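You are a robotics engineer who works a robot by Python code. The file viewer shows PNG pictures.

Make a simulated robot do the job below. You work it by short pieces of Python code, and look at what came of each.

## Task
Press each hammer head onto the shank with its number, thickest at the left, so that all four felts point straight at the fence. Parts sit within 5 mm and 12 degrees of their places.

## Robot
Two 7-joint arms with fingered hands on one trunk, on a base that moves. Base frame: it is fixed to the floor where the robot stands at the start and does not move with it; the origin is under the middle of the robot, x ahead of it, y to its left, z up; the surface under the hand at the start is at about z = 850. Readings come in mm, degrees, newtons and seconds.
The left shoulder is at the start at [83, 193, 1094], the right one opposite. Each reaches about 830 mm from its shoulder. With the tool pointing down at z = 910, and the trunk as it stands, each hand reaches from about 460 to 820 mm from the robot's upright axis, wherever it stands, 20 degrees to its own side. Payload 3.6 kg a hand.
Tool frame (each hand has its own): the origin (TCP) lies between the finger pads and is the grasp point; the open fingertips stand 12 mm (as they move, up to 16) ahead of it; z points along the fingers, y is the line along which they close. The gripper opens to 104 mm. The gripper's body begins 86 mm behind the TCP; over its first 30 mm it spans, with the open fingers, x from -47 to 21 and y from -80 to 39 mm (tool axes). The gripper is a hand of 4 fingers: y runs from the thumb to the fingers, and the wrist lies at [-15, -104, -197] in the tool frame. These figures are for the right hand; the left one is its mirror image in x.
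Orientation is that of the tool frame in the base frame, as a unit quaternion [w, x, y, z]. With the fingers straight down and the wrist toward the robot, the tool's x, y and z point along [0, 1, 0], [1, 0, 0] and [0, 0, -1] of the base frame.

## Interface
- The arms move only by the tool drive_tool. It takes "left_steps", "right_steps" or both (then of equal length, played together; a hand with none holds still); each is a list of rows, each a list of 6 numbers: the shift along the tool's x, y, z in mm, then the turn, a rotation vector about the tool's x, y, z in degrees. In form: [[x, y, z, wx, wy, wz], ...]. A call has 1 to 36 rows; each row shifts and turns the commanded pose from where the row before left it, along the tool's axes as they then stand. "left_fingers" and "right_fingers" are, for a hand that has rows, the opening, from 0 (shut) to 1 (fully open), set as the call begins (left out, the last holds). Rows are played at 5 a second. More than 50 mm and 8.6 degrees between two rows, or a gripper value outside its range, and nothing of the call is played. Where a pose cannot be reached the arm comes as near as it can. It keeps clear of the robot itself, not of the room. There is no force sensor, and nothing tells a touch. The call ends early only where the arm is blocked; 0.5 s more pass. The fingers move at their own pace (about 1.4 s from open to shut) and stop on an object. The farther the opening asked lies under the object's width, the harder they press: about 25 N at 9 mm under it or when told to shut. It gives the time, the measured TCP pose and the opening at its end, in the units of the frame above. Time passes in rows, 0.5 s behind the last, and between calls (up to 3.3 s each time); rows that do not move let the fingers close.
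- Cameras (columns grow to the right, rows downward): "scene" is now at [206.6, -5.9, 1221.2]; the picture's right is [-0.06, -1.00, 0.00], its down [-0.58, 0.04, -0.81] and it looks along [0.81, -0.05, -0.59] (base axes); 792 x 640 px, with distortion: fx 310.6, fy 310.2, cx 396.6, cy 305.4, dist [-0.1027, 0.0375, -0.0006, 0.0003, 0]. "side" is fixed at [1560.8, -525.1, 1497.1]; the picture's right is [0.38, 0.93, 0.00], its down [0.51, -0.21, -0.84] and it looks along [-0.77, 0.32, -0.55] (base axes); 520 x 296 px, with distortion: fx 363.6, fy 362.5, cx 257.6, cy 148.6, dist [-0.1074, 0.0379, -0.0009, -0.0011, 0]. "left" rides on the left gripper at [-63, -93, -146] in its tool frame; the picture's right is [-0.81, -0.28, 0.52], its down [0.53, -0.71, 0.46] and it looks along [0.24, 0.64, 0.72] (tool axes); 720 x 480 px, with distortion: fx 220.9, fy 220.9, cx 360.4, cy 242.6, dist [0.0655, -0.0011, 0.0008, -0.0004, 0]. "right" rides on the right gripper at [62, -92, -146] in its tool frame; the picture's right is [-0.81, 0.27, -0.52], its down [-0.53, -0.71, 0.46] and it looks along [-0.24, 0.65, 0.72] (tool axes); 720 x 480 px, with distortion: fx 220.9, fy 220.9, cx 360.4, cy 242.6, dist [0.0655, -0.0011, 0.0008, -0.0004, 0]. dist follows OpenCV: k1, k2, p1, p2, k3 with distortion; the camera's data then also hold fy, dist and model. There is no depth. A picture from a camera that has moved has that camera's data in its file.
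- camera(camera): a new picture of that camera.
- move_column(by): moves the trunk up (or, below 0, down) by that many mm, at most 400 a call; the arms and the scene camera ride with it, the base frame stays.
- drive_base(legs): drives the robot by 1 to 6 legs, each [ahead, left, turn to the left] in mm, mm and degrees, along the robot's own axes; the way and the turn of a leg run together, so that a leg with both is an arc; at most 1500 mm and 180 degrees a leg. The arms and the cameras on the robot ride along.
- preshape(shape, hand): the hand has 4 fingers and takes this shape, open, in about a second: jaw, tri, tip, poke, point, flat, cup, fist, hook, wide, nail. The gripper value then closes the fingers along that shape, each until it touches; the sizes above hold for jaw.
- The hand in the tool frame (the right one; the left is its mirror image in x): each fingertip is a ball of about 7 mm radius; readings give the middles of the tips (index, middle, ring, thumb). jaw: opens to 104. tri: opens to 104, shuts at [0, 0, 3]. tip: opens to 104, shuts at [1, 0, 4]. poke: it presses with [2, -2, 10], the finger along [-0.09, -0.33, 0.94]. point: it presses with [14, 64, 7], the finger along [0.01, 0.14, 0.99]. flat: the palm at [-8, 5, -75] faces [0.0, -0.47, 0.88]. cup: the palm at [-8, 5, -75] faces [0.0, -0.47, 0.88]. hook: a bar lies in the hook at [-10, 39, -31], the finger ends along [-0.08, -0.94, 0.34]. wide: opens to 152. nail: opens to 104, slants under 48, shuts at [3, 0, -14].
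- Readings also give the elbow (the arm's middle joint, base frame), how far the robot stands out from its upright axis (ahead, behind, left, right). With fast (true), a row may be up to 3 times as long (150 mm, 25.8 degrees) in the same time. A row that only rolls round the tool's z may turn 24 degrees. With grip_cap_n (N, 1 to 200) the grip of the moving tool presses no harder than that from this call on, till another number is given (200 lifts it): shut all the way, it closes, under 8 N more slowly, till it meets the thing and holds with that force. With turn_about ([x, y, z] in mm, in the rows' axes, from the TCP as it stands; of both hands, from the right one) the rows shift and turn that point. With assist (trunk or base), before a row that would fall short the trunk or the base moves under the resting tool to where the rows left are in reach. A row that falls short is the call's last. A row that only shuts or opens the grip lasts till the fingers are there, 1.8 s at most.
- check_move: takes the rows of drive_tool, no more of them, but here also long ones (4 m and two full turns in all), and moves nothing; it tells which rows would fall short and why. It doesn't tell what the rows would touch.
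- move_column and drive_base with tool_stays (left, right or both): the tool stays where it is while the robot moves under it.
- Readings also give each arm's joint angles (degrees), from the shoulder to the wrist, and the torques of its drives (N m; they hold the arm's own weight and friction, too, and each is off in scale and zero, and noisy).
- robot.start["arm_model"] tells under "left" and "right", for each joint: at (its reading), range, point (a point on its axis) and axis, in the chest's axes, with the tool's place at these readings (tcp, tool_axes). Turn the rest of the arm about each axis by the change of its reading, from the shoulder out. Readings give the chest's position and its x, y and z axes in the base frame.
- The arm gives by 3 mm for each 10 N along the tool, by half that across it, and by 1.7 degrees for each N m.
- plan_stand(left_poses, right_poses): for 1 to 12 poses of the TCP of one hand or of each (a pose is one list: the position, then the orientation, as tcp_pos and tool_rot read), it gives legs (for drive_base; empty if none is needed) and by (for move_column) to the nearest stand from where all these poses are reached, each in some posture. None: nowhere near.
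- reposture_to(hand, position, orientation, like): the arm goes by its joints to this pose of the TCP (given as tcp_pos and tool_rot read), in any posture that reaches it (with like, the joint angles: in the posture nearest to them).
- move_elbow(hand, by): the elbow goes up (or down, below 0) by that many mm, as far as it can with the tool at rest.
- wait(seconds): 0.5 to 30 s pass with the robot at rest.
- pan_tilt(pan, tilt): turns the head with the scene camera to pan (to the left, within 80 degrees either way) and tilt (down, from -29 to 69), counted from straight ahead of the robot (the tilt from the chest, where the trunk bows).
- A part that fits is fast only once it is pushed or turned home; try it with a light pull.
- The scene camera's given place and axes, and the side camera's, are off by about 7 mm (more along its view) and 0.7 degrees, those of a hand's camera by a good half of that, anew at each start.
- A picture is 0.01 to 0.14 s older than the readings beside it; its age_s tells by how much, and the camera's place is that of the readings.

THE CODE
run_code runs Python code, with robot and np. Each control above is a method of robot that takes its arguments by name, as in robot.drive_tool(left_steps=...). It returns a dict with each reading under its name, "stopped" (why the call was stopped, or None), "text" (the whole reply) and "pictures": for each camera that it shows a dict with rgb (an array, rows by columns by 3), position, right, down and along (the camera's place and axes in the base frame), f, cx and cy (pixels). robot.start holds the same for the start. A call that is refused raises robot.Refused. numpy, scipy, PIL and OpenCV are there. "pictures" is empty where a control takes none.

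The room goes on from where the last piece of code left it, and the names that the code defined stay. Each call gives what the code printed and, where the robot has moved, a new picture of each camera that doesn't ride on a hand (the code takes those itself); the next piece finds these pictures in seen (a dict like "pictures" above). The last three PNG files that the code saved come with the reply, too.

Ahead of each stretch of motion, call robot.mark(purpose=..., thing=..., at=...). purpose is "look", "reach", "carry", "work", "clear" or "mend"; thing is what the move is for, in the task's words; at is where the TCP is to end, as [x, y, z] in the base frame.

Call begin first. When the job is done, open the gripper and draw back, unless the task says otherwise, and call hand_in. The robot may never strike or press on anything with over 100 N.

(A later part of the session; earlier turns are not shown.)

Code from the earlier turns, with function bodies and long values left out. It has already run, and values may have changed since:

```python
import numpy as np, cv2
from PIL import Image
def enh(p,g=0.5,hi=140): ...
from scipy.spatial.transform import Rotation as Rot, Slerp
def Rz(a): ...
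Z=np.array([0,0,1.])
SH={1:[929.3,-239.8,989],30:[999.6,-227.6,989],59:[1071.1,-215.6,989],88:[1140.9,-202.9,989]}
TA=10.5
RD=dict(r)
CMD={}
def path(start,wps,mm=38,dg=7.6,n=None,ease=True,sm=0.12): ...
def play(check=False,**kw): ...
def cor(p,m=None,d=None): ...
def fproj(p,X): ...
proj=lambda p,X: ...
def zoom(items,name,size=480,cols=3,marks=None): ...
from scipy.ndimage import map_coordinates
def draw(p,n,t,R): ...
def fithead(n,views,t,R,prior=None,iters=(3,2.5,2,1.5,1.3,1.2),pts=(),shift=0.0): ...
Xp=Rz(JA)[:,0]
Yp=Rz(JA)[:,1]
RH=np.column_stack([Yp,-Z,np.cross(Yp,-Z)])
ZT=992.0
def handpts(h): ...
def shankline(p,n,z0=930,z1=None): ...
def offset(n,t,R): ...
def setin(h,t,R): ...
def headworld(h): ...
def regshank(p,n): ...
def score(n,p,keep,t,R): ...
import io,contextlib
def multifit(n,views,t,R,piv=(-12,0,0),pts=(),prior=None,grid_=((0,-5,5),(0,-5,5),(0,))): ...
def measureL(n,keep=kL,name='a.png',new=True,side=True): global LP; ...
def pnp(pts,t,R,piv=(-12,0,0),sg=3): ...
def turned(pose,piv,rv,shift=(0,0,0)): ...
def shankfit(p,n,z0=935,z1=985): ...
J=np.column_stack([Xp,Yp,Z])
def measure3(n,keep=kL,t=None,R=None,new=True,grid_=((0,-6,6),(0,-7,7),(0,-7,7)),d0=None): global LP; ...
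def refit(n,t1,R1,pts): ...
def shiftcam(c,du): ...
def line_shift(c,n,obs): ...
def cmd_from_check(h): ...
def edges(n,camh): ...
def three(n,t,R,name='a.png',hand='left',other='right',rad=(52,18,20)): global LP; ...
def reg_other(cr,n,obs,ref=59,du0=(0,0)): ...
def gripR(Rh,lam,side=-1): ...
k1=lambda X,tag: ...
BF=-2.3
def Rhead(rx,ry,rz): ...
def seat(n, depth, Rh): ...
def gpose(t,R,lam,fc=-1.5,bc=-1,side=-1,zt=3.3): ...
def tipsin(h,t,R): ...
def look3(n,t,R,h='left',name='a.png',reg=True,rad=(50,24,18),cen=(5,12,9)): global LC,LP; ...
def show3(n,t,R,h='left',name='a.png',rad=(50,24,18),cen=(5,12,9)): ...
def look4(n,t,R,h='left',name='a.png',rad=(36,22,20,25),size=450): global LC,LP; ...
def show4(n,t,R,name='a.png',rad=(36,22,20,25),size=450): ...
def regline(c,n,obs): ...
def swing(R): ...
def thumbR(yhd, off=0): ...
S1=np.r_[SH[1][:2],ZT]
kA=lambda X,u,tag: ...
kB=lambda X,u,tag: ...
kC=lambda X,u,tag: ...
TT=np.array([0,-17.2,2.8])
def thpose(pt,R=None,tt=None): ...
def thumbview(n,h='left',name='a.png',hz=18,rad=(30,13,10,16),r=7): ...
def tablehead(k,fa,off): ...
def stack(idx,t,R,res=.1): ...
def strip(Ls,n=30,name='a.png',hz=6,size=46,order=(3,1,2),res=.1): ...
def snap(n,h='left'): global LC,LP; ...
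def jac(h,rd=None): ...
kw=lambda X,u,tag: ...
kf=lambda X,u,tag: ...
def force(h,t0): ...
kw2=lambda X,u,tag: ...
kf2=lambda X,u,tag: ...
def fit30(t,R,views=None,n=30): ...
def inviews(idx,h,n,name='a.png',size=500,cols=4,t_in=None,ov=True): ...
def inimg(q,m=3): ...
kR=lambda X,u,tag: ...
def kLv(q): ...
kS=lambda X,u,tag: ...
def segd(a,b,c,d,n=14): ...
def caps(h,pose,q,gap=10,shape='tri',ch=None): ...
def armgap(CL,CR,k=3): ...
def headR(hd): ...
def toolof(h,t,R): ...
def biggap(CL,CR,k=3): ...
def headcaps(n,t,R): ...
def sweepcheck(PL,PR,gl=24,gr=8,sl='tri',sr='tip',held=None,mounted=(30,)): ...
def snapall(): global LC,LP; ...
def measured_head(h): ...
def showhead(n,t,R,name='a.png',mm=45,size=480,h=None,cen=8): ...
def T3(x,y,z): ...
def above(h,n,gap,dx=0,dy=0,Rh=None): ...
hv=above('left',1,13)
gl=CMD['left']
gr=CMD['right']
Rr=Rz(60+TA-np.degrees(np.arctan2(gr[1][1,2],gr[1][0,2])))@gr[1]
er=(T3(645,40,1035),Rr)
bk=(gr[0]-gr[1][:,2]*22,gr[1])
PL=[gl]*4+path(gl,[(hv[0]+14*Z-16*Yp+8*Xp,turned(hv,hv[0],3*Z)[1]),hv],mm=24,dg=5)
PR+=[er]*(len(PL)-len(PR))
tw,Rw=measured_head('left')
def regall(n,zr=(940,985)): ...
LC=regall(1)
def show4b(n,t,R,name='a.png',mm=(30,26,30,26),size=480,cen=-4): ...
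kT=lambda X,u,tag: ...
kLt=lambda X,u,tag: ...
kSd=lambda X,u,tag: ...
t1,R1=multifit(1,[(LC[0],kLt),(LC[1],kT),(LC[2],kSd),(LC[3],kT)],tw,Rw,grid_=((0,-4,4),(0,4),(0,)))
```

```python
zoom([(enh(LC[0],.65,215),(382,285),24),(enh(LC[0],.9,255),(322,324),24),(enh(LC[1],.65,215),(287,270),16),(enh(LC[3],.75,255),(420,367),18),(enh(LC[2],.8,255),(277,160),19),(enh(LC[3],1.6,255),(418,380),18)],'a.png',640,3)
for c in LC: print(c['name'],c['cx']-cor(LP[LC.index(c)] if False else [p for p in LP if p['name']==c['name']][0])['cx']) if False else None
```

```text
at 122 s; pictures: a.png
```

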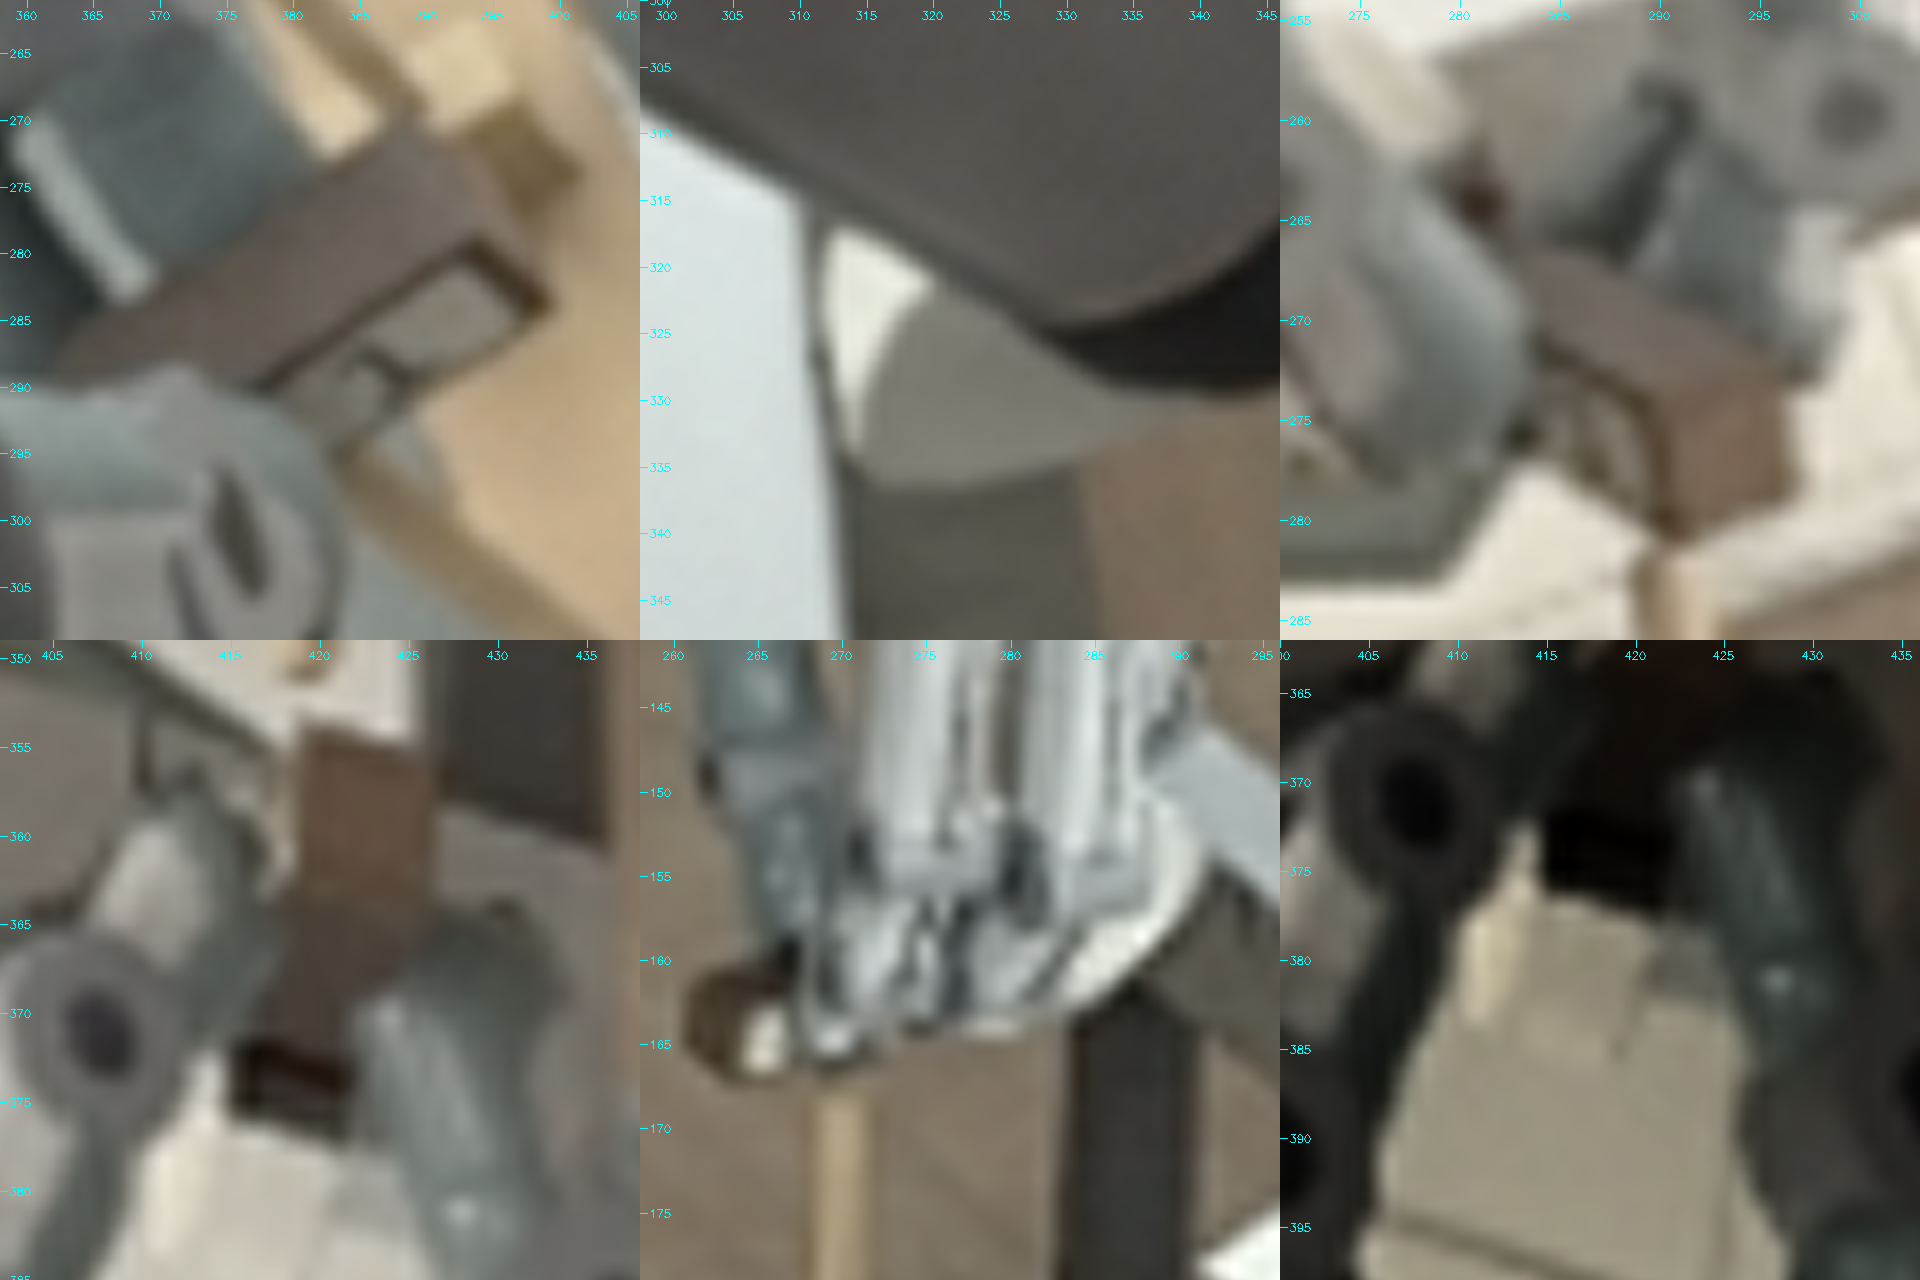

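```python
cl,cs,cd,cr=LC
pts=[(cl,(-24,-6,-5),(388.4,269.4),.6),(cl,(-24,-6,5),(393.8,278.9),.5),(cl,(-24,6,5),(399.6,283.9),.6),(cl,(60,0,5),(314.3,333.3),1.5),
(cs,(-24,-6,5),(289.75,274.1),.5),(cs,(-24,-6,-5),(296.25,272.9),.5),(cs,(-24,6,5),(290.75,281.25),.5),(cs,(-24,6,-5),(297.25,278.75),.5),
(cr,(-24,6,-5),(418.9,353.6),.4),(cr,(-24,6,5),(426.8,355.5),.5),(cr,(-24,-6,-5),(418.3,363.9),.6),(cr,(-24,-6,5),(426.3,365.3),.6),
(cr,(12,-12,-5),(414.8,376.0),.5),(cr,(12,-12,5),(422.1,377.7),.6),(cr,(12,-6,-5),(415.1,371.4),.5)]
t2,R2=pnp(pts,t1,R1,sg=8);offset(1,t2,R2)
print([(fproj(c,np.array(X)@R2.T+t2)[0]-uv).round(1).tolist() for c,X,uv,s in pts])
t3,R3=fithead(1,[(cl,kLt),(cs,kT),(cd,kSd),(cr,kT)],t2,R2,iters=(1.5,1.2),pts=pts);offset(1,t3,R3)
it=[(enh(cl,.65,215),(355,300),50),(enh(cs,.65,215),(283,268),20),(enh(cd,.8,255),(277,160),19),(enh(cr,.75,255),(420,367),22)]
zoom([(a,b,c,draw(a,1,t3,R3)+shankline(a,1,930)) for a,b,c in it],'a.png',800,2)
```

```text
pnp rms 0.89
mouth dX -2.96 dY 3.64 gap 10.74 | rot about X -2.3 Y -0.1 Z 3.9
[[0.4, -0.2], [0.4, 0.2], [0.6, 0.5], [1.0, 3.2], [-0.4, 0.1], [-0.7, -1.4], [0.4, 0.5], [0.0, 0.3], [-0.2, 0.1], [-0.5, 0.2], [-0.0, -0.6], [-0.2, 0.1], [-0.6, 0.2], [-0.6, 0.6], [-0.6, 0.0]]
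 fit n [64, 21, 14, 20] rms 0.66 sd [0.09 0.14 0.16 0.37 0.83 0.19] shift [ 0. -0.  0. -0. -0.  0.  0. -0.]
mouth dX -3.12 dY 3.36 gap 10.84 | rot about X -2.3 Y 0.3 Z 4.1
at 122 s; pictures: a.png
```

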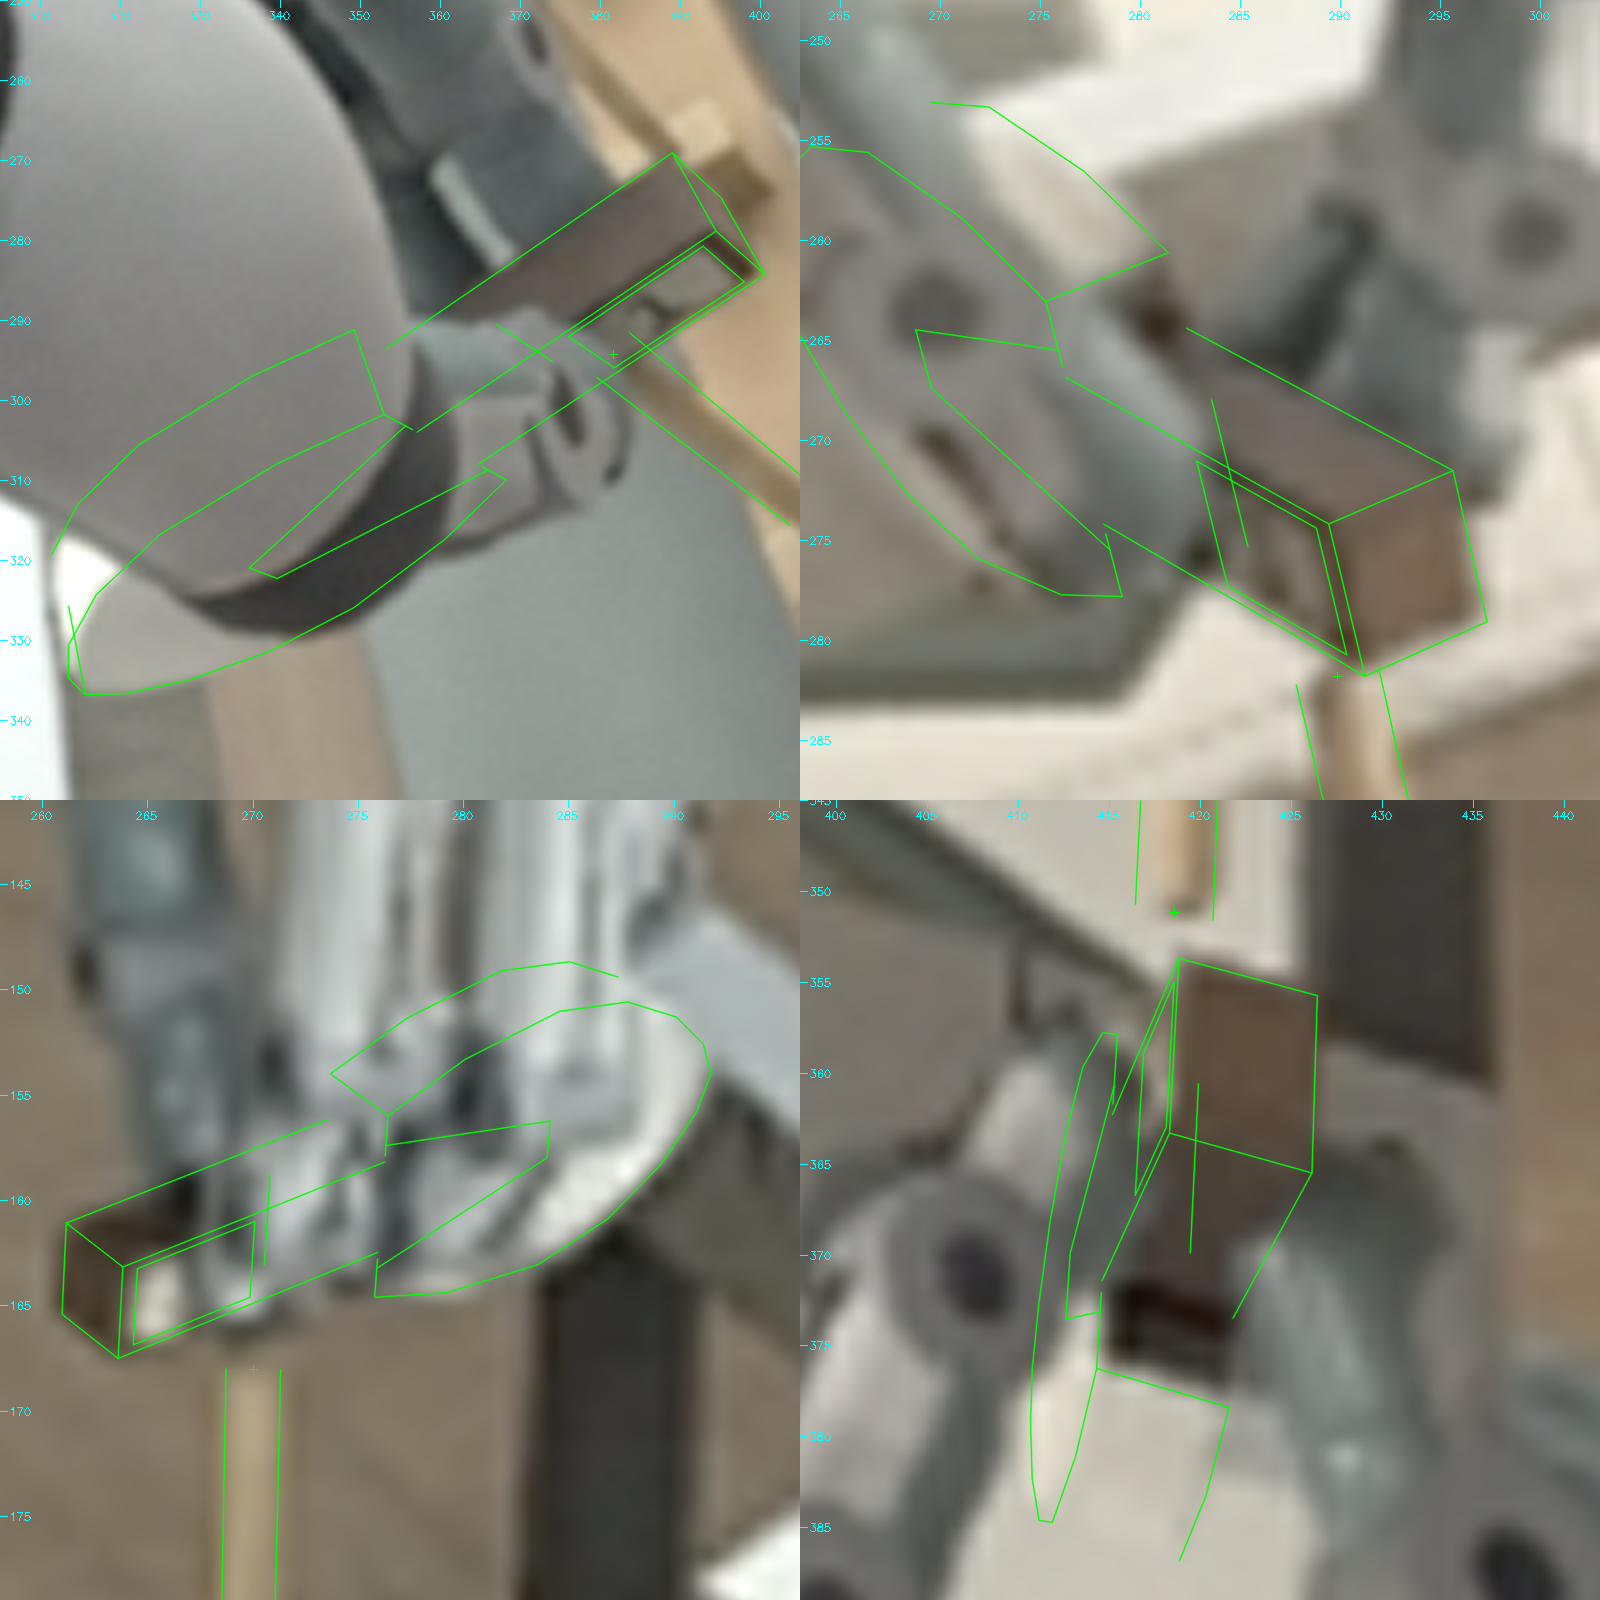

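```python
setin('left',t3,R3)
g=CMD['left'];a=above('left',1,6);b=above('left',1,2.5)
pp=path(g,[a,b],n=4)
r=play(left=pp)
snapall();LC=regall(1);tw,Rw=headworld('left')
t1,R1=fithead(1,[(LC[0],kLt),(LC[1],kT),(LC[2],kSd),(LC[3],kT)],tw,Rw,iters=(2,1.5,1.2),prior=lambda t,R:np.degrees(Rot.from_matrix(R@Rw.T).as_rotvec())/.6)
offset(1,t1,R1);show4b(1,t1,R1)
```

```text
t 122.7 rows 4 stopped None chest [782.5, -779.8, 1108.1]
left tcp [ 943.5 -247.  1007.7] err [-1.82  0.24 -0.19] ang 0.56 gap 6.8 q [128.0, 42.0, -79.0, 83.0, 101.0, -68.0, -13.0] elbow [581.7, -361.6, 1125.0] tips [-8.3, 8.9, 3.9] [0.5, -13.7, 3.5] tq [13.77, -1.2, 4.79, -0.27, 0.3, 1.1, -0.08]
left 11 [ 0.16 -0.24  5.26] [0.82 1.22 0.48]
scene 19 [-0.37  0.08  5.8 ] [0.52 0.12 0.43]
side 19 [-0.01 -0.    5.29] [0.2  0.   0.09]
right 20 [0.1  0.   4.94] [0.71 0.03 0.13]
 fit n [54, 20, 16, 18] rms 0.60 sd [0.13 0.27 0.23 0.3  0.53 0.21] shift [ 0.  0. -0. -0.  0. -0. -0. -0.]
mouth dX -0.79 dY 2.55 gap 1.90 | rot about X 0.4 Y 0.3 Z 0.4
at 123 s; pictures: scene, side, a.png
```

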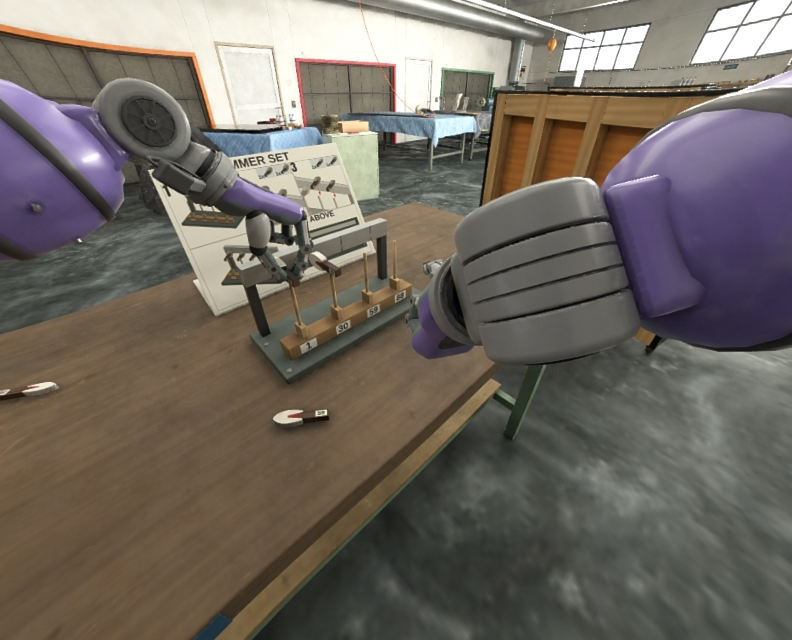

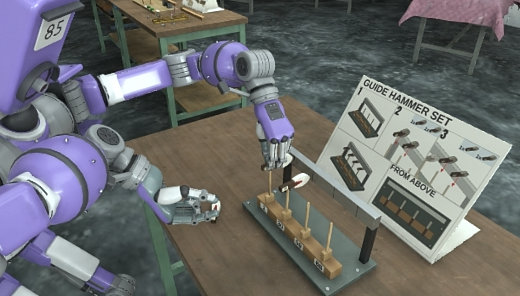

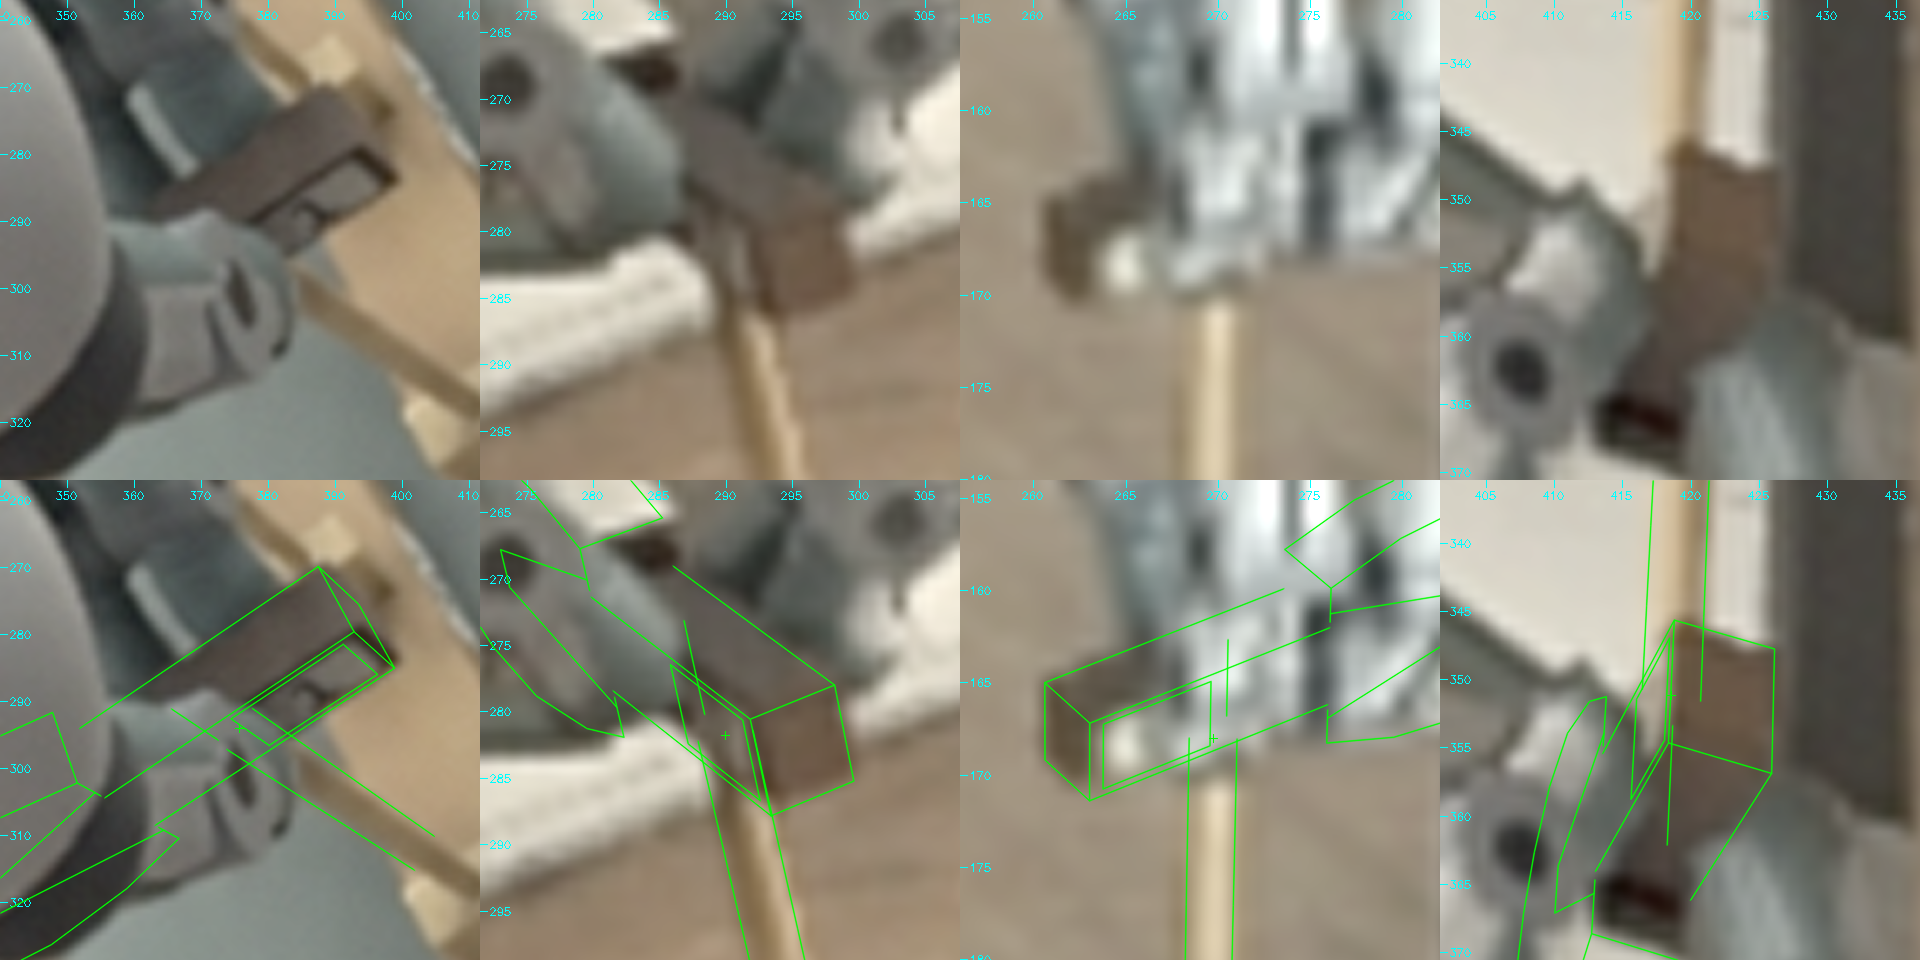

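```python
t0L=np.array(RD['left_joint torques'])
g=CMD['left'];a=(g[0]+.85*Xp-.25*Yp-1.5*Z,g[1]);b=(a[0]-7.3*Z,g[1])
robot.mark(purpose='work',thing='hammer head 1',at=[float(x) for x in b[0]])
r=play(left=[a]+path(a,[b],n=4,ease=False))
print(RD['left_fingertips'],force('left',t0L))
def fitn(n,t,R,ks=None,rp=3,lat=.5,show=True,reg=True):
    global LC
    if reg:
        with contextlib.redirect_stdout(io.StringIO()): LC=regall(n,(935,972))
    S_=np.r_[SH[n][:2],ZT];ks=ks or (kLt,kT,kSd,kT);R0=R
    t,R=fithead(n,[(c,k) for c,k in zip(LC,ks) if k],t,R,iters=(2.5,2,1.5,1.2),prior=lambda t,R:np.r_[np.degrees(Rot.from_matrix(R@R0.T).as_rotvec())/rp,((t+R@[BF,6,0]-S_)@J)[:2]/lat])
    offset(n,t,R)
    if show: show4b(n,t,R)
    return t,R
snapall();t1,R1=fitn(1,seat(1,4.5,RH),RH,lat=2)
```

```text
t 124.0 rows 5 stopped None chest [781.5, -779.3, 1107.9]
left tcp [ 945.3 -247.3 1003.5] err [-0.9   0.02  4.41] ang 0.85 gap 7.9 q [128.0, 42.0, -79.0, 83.0, 101.0, -68.0, -12.0] elbow [583.4, -360.1, 1123.0] tips [-8.3, 8.9, 3.0] [-0.3, -12.0, 1.9] tq [9.6, -1.14, 1.96, -0.21, 0.07, -0.25, -0.24]
[[-8.3, 8.9, 3.0], [8.6, 8.0, 4.1], [25.2, -3.9, -67.0], [-0.3, -12.0, 1.9]] [1.3 0.6 7.4]
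 fit n [61, 14, 14, 22] rms 0.53 sd [0.13 0.18 0.24 0.41 0.96 0.2 ] shift [ 0.  0. -0. -0.  0.  0. -0.  0.]
mouth dX 0.49 dY 0.77 gap -1.82 | rot about X 1.5 Y 0.8 Z 0.5
at 124 s; pictures: scene, side, a.png
```

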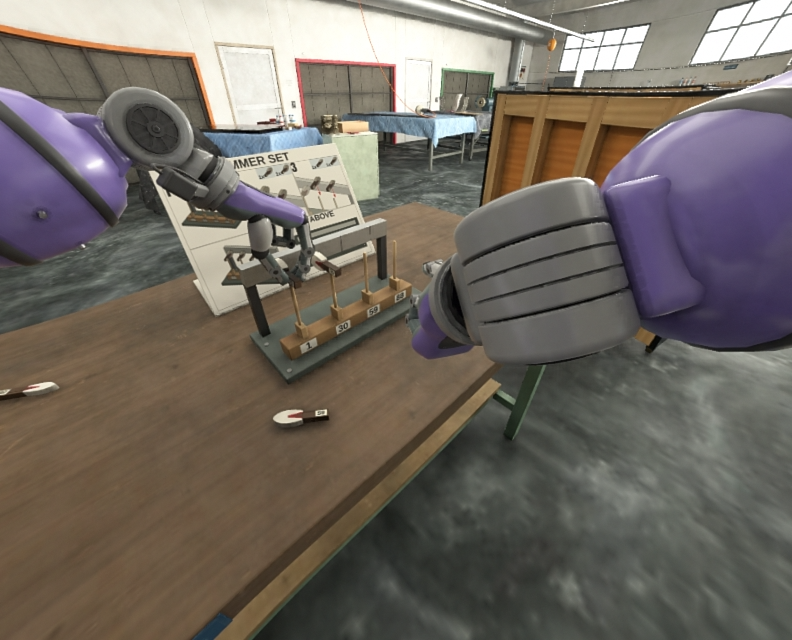

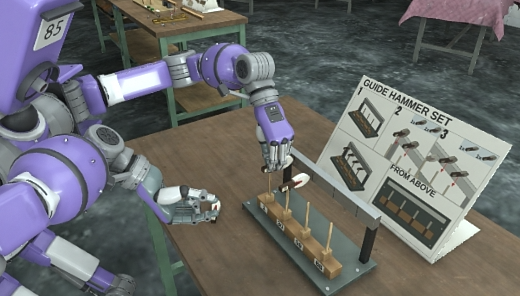

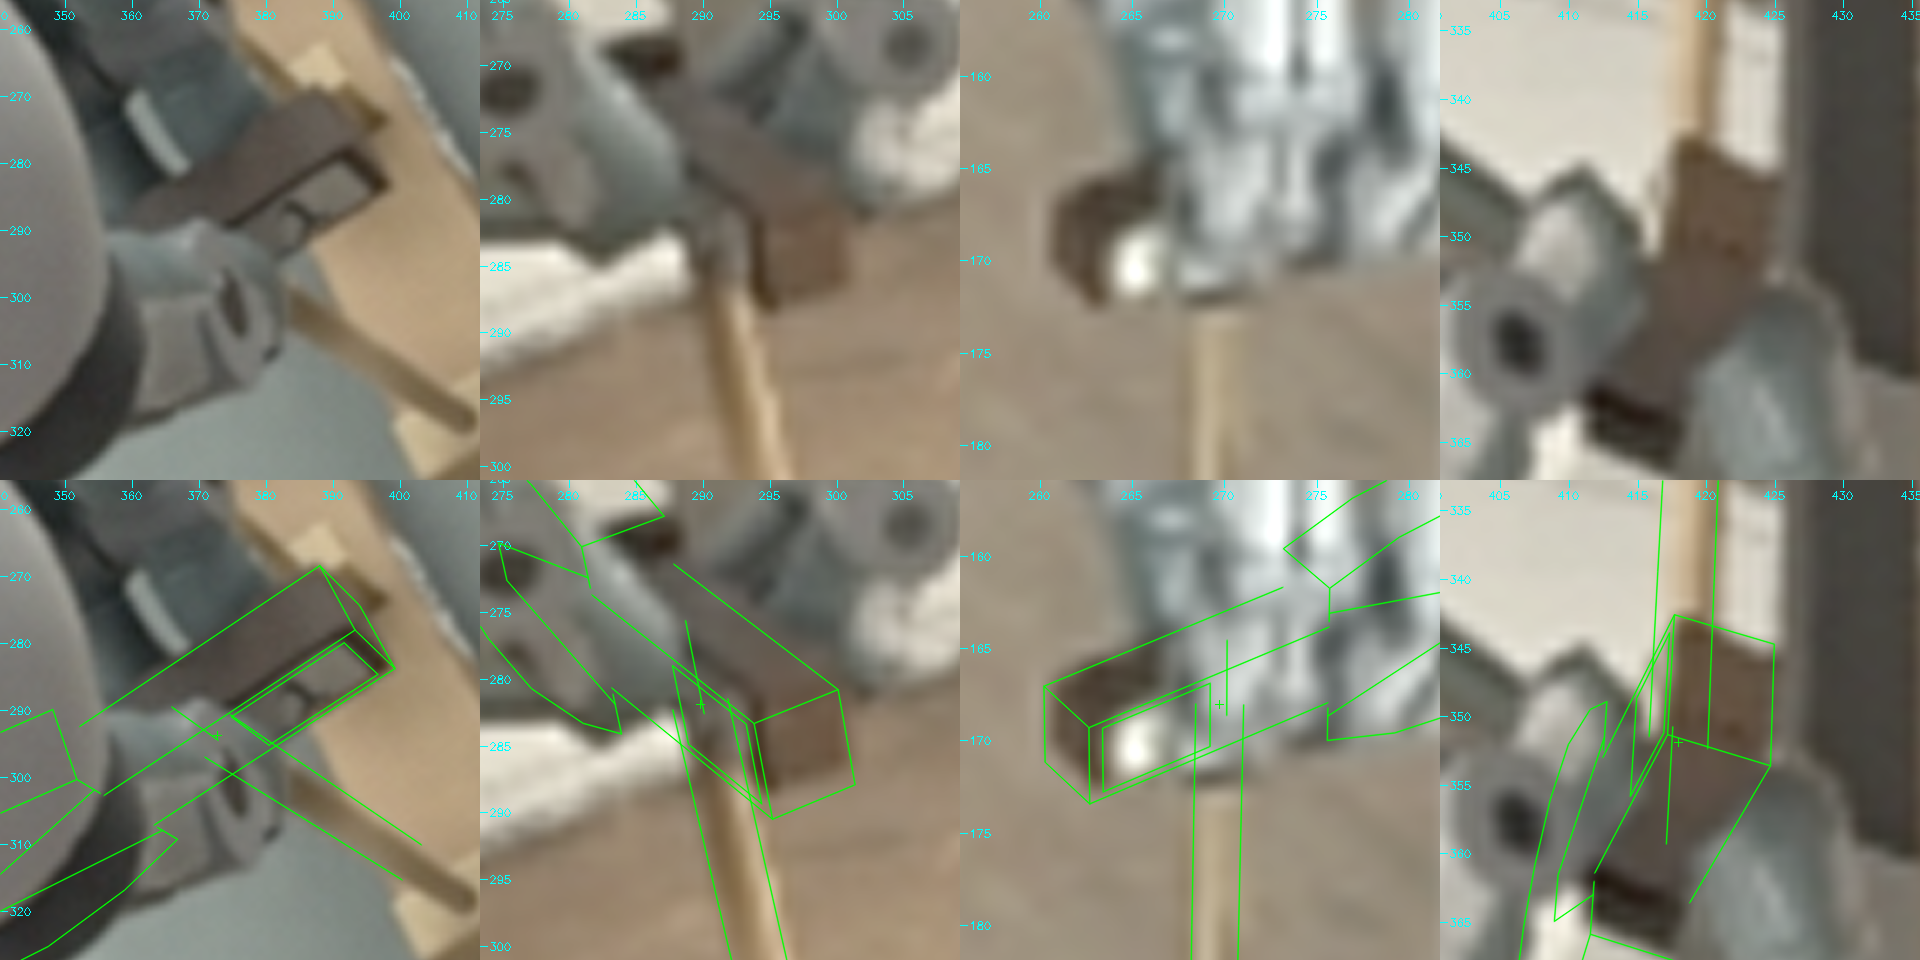

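```python
g=CMD['left'];ax=S1
pp=[turned(g,ax,a*Z,shift=-d*Z+.2*Xp) for a,d in ((2.5,.8),(4,1.6),(0.5,2.2),(-3.5,2.8),(-2.5,3),(0,3))]
r=play(left=pp)
print(RD['left_fingertips'],force('left',t0L))
snapall();t1,R1=fitn(1,seat(1,3,RH),RH,lat=.7)
```

```text
t 125.4 rows 6 stopped None chest [781.1, -779.0, 1107.9]
left tcp [ 944.4 -247.8 1000.3] err [-2.   -0.51  4.21] ang 0.89 gap 7.0 q [127.0, 42.0, -78.0, 84.0, 100.0, -68.0, -13.0] elbow [579.7, -360.8, 1122.0] tips [-8.3, 7.9, 4.0] [1.1, -12.1, 2.1] tq [10.94, -2.94, 2.6, 0.35, 0.52, 0.63, -0.01]
[[-8.3, 7.9, 4.0], [8.6, 8.0, 4.1], [25.2, -3.9, -67.0], [1.1, -12.1, 2.1]] [-2.2  1.9  5.7]
 fit n [43, 12, 15, 16] rms 0.56 sd [0.17 0.2  0.29 0.53 1.1  0.38] shift [ 0.  0. -0. -0.  0.  0.  0.  0.]
mouth dX -1.09 dY 2.29 gap -5.25 | rot about X 3.4 Y 0.4 Z -0.2
at 125 s; pictures: scene, side, a.png
```

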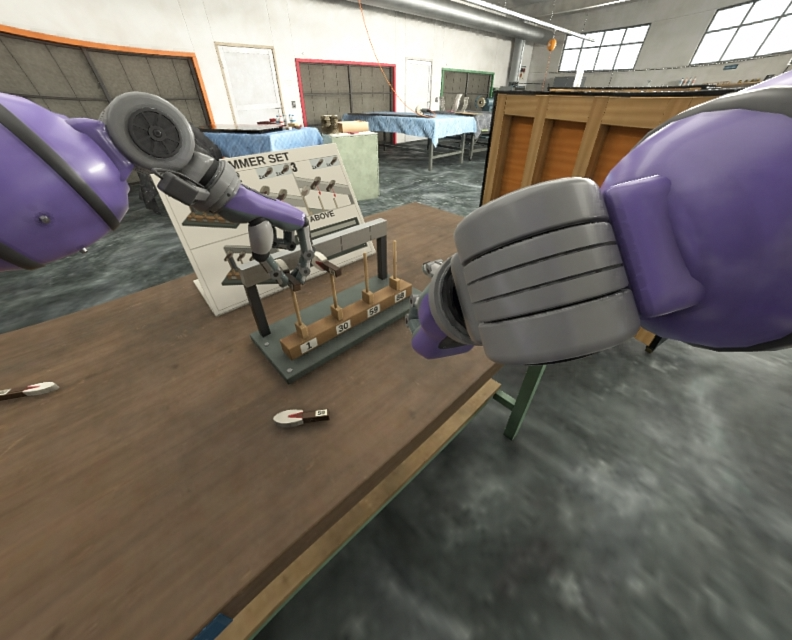

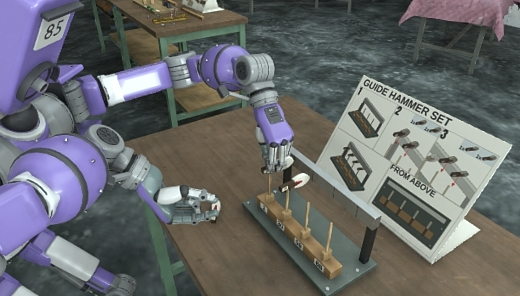

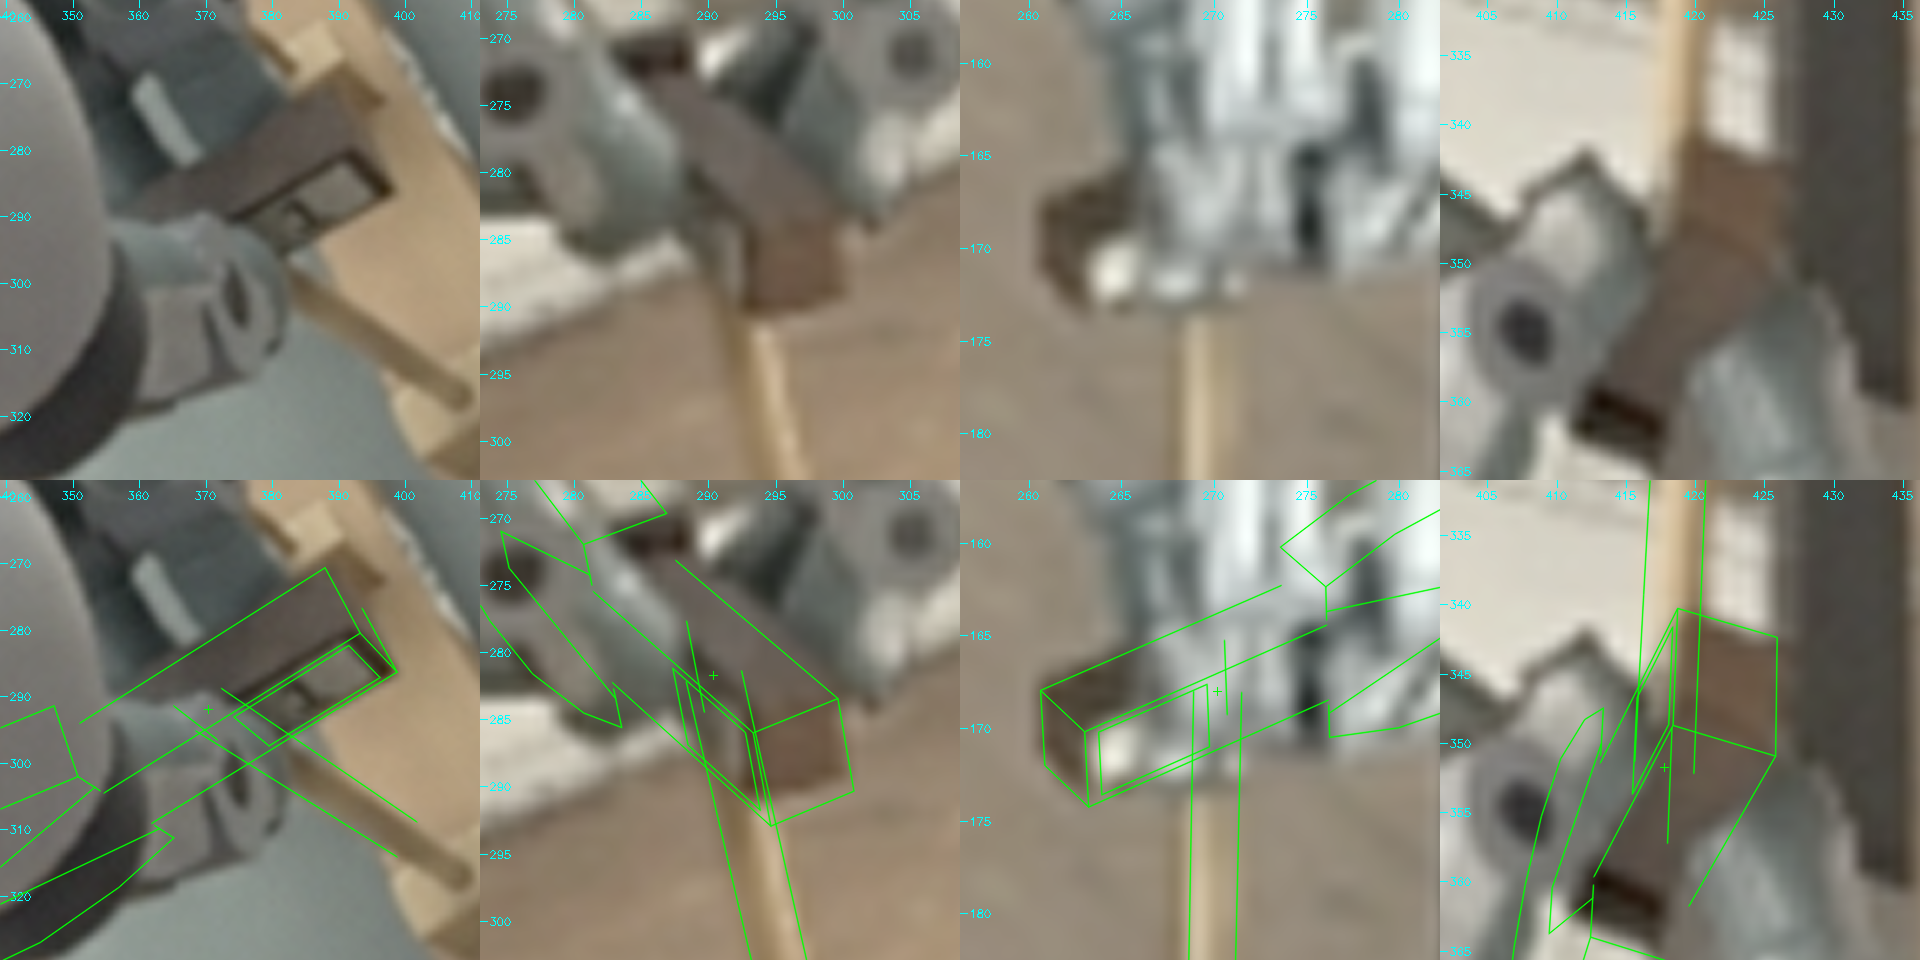

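```python
g=CMD['left'];ax=S1-5*Z-4*Z
pp=[turned(g,ax,a*Z-p*Xp,shift=-d*Z) for a,d,p in ((3,.9,.3),(4,1.8,.6),(0.5,2.7,.9),(-3.5,3.6,1.2),(-3.5,4.4,1.5),(0,5.0,1.5),(2.5,5.5,1.5),(0,5.5,1.5))]
r=play(left=pp)
print(RD['left_fingertips'],force('left',t0L))
snapall();t1,R1=fitn(1,seat(1,8,RH),RH,lat=.7)
```

```text
t 127.4 rows 8 stopped None chest [781.0, -779.3, 1107.7]
left tcp [ 943.8 -246.9  995.9] err [-2.53  0.05  5.3 ] ang 0.89 gap 7.5 q [127.0, 42.0, -79.0, 82.0, 102.0, -67.0, -13.0] elbow [582.4, -359.1, 1119.6] tips [-9.4, 8.9, 3.9] [-0.9, -13.2, 2.7] tq [9.2, -3.79, 1.84, -0.09, 0.18, 0.68, -0.17]
[[-9.4, 8.9, 3.9], [10.3, 5.6, 2.9], [25.2, -3.9, -67.0], [-0.9, -13.2, 2.7]] [-5.5  0.8  9.2]
 fit n [71, 13, 16, 18] rms 0.60 sd [0.14 0.15 0.26 0.44 0.96 0.21] shift [ 0. -0. -0. -0.  0. -0.  0. -0.]
mouth dX -0.64 dY 1.71 gap -5.73 | rot about X 2.9 Y 1.7 Z 3.9
at 127 s; pictures: scene, side, a.png
```

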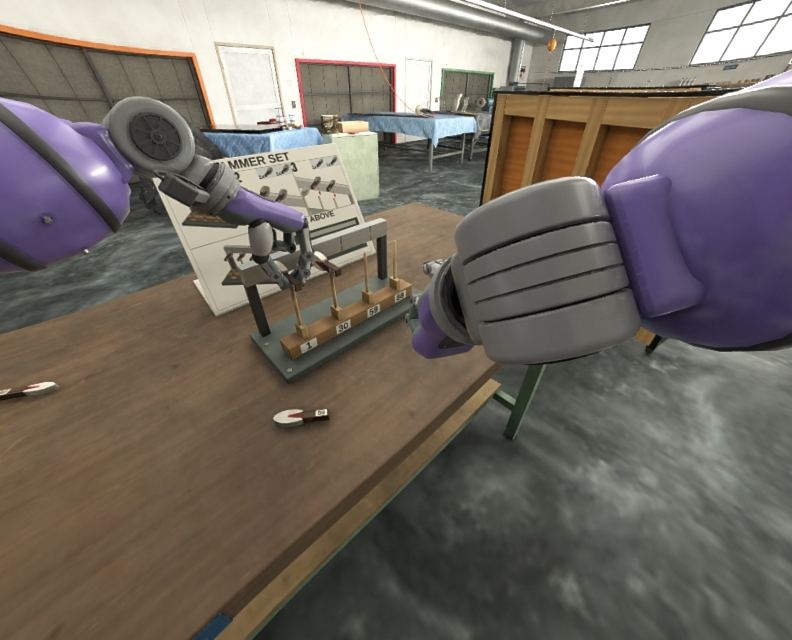

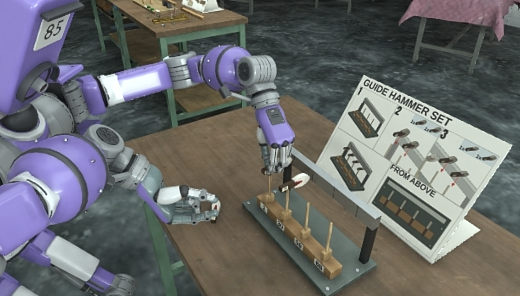

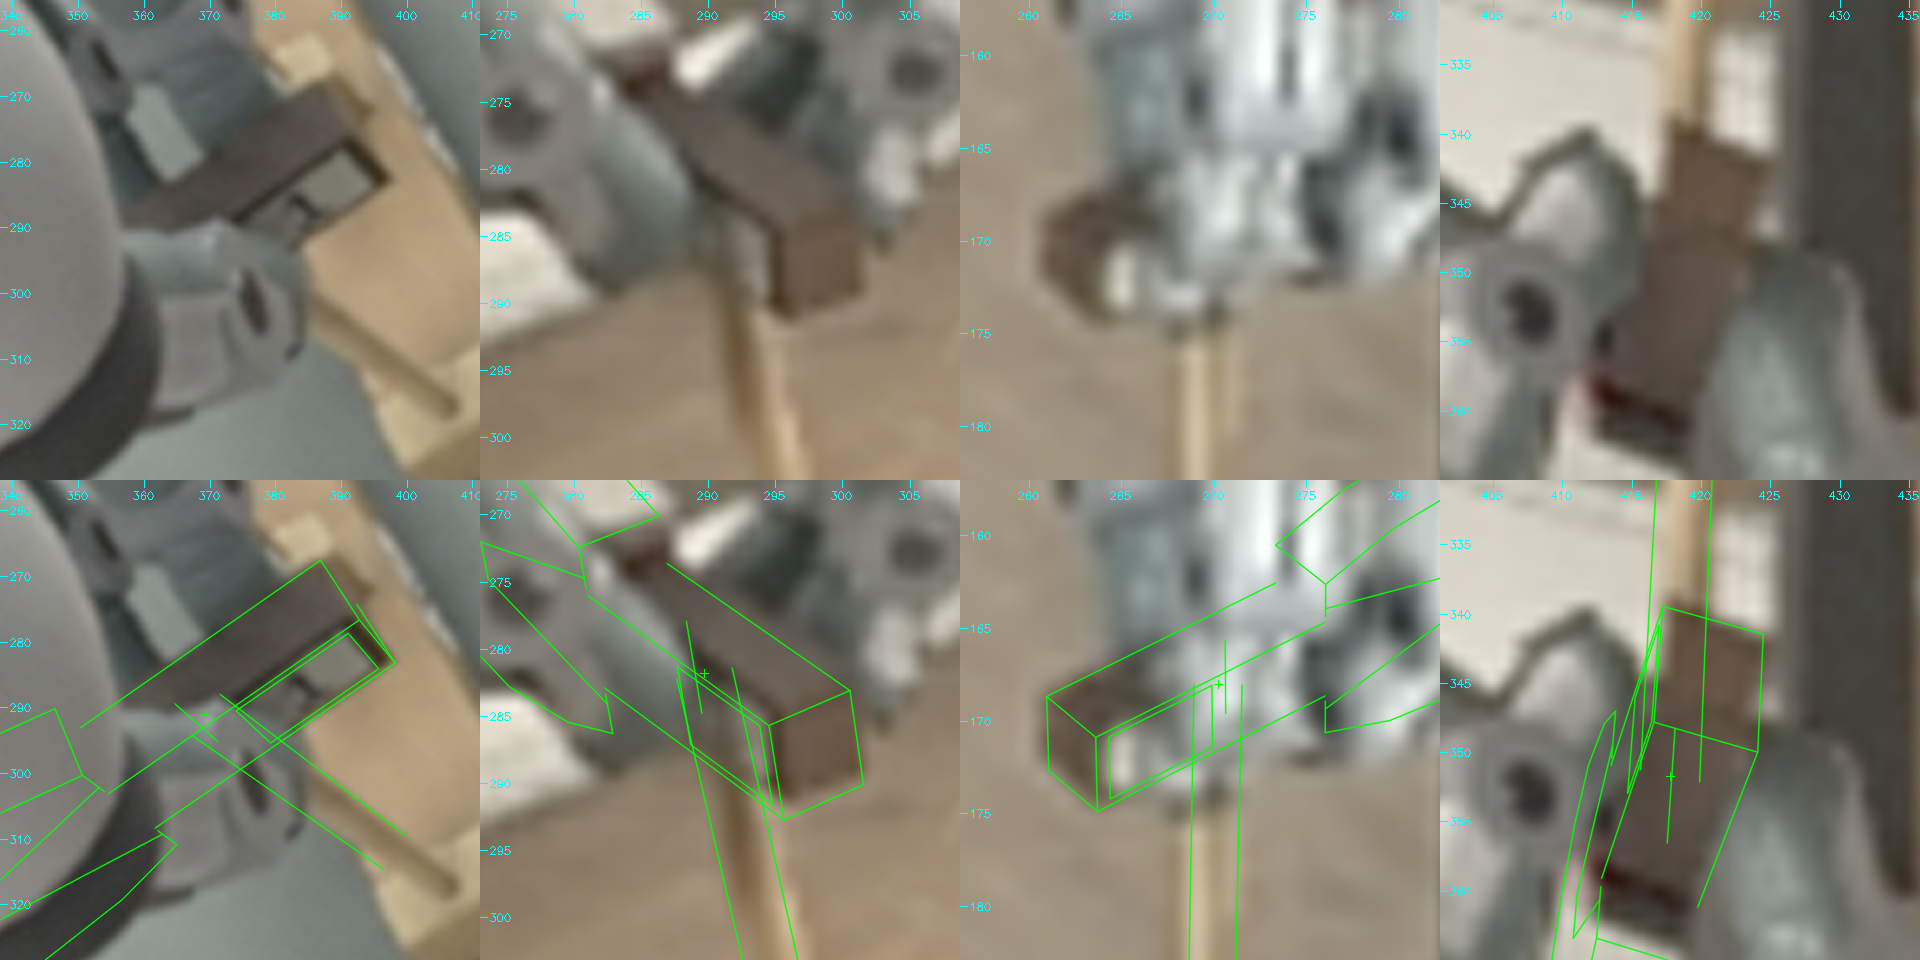

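```python
import inspect
print(RD.keys()); print(RD['left_fingertips'],RD['left_tcp_pos'],CMD['left'][0],force('left',t0L))
offset(1,t1,R1)
```

```text
dict_keys(['stopped', 'text', 'time', 'left_tcp_pos', 'left_tool_rot', 'left_finger_gap', 'left_shape', 'left_fingertips', 'left_joint angles', 'left_joint torques', 'left_elbow', 'right_tcp_pos', 'right_tool_rot', 'right_finger_gap', 'right_shape', 'right_fingertips', 'right_joint angles', 'right_joint torques', 'right_elbow', 'trunk travel left (down, up)', 'robot x, y, heading', 'stands out', 'chest position', 'chest axes', 'head pan, tilt', 'pictures', "left joints allow a turn about the tool's z of", "right joints allow a turn about the tool's z of"])
[[-9.4, 8.9, 3.9], [10.3, 5.6, 2.9], [25.2, -3.9, -67.0], [-0.9, -13.2, 2.7]] [943.8, -246.9, 995.9] [ 946.33 -246.95  990.6 ] [-5.5  0.8  9.2]
mouth dX -0.64 dY 1.71 gap -5.73 | rot about X 2.9 Y 1.7 Z 3.9
at 127 s; pictures: none, as the robot has not moved
```

```python
snapall()
t1,R1=fitn(1,t1,R1)
Image.fromarray(LP[1]['rgb']).save('b.png')
Image.fromarray(LP[0]['rgb']).save('c.png')
print(np.round(CMD['left'][1].T@J,2)); print(TT)
```

```text
fit n [66, 14, 15, 18] rms 0.55 sd [0.14 0.14 0.25 0.39 0.92 0.21] shift [ 0. -0. -0. -0. -0. -0.  0. -0.]
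mouth dX -0.74 dY 1.79 gap -5.34 | rot about X 4.0 Y 1.3 Z 4.3
[[ 0.07  1.   -0.04]
 [ 1.   -0.07  0.01]
 [ 0.   -0.04 -1.  ]]
[  0.  -17.2   2.8]
at 127 s; pictures: a.png, b.png, c.png
```

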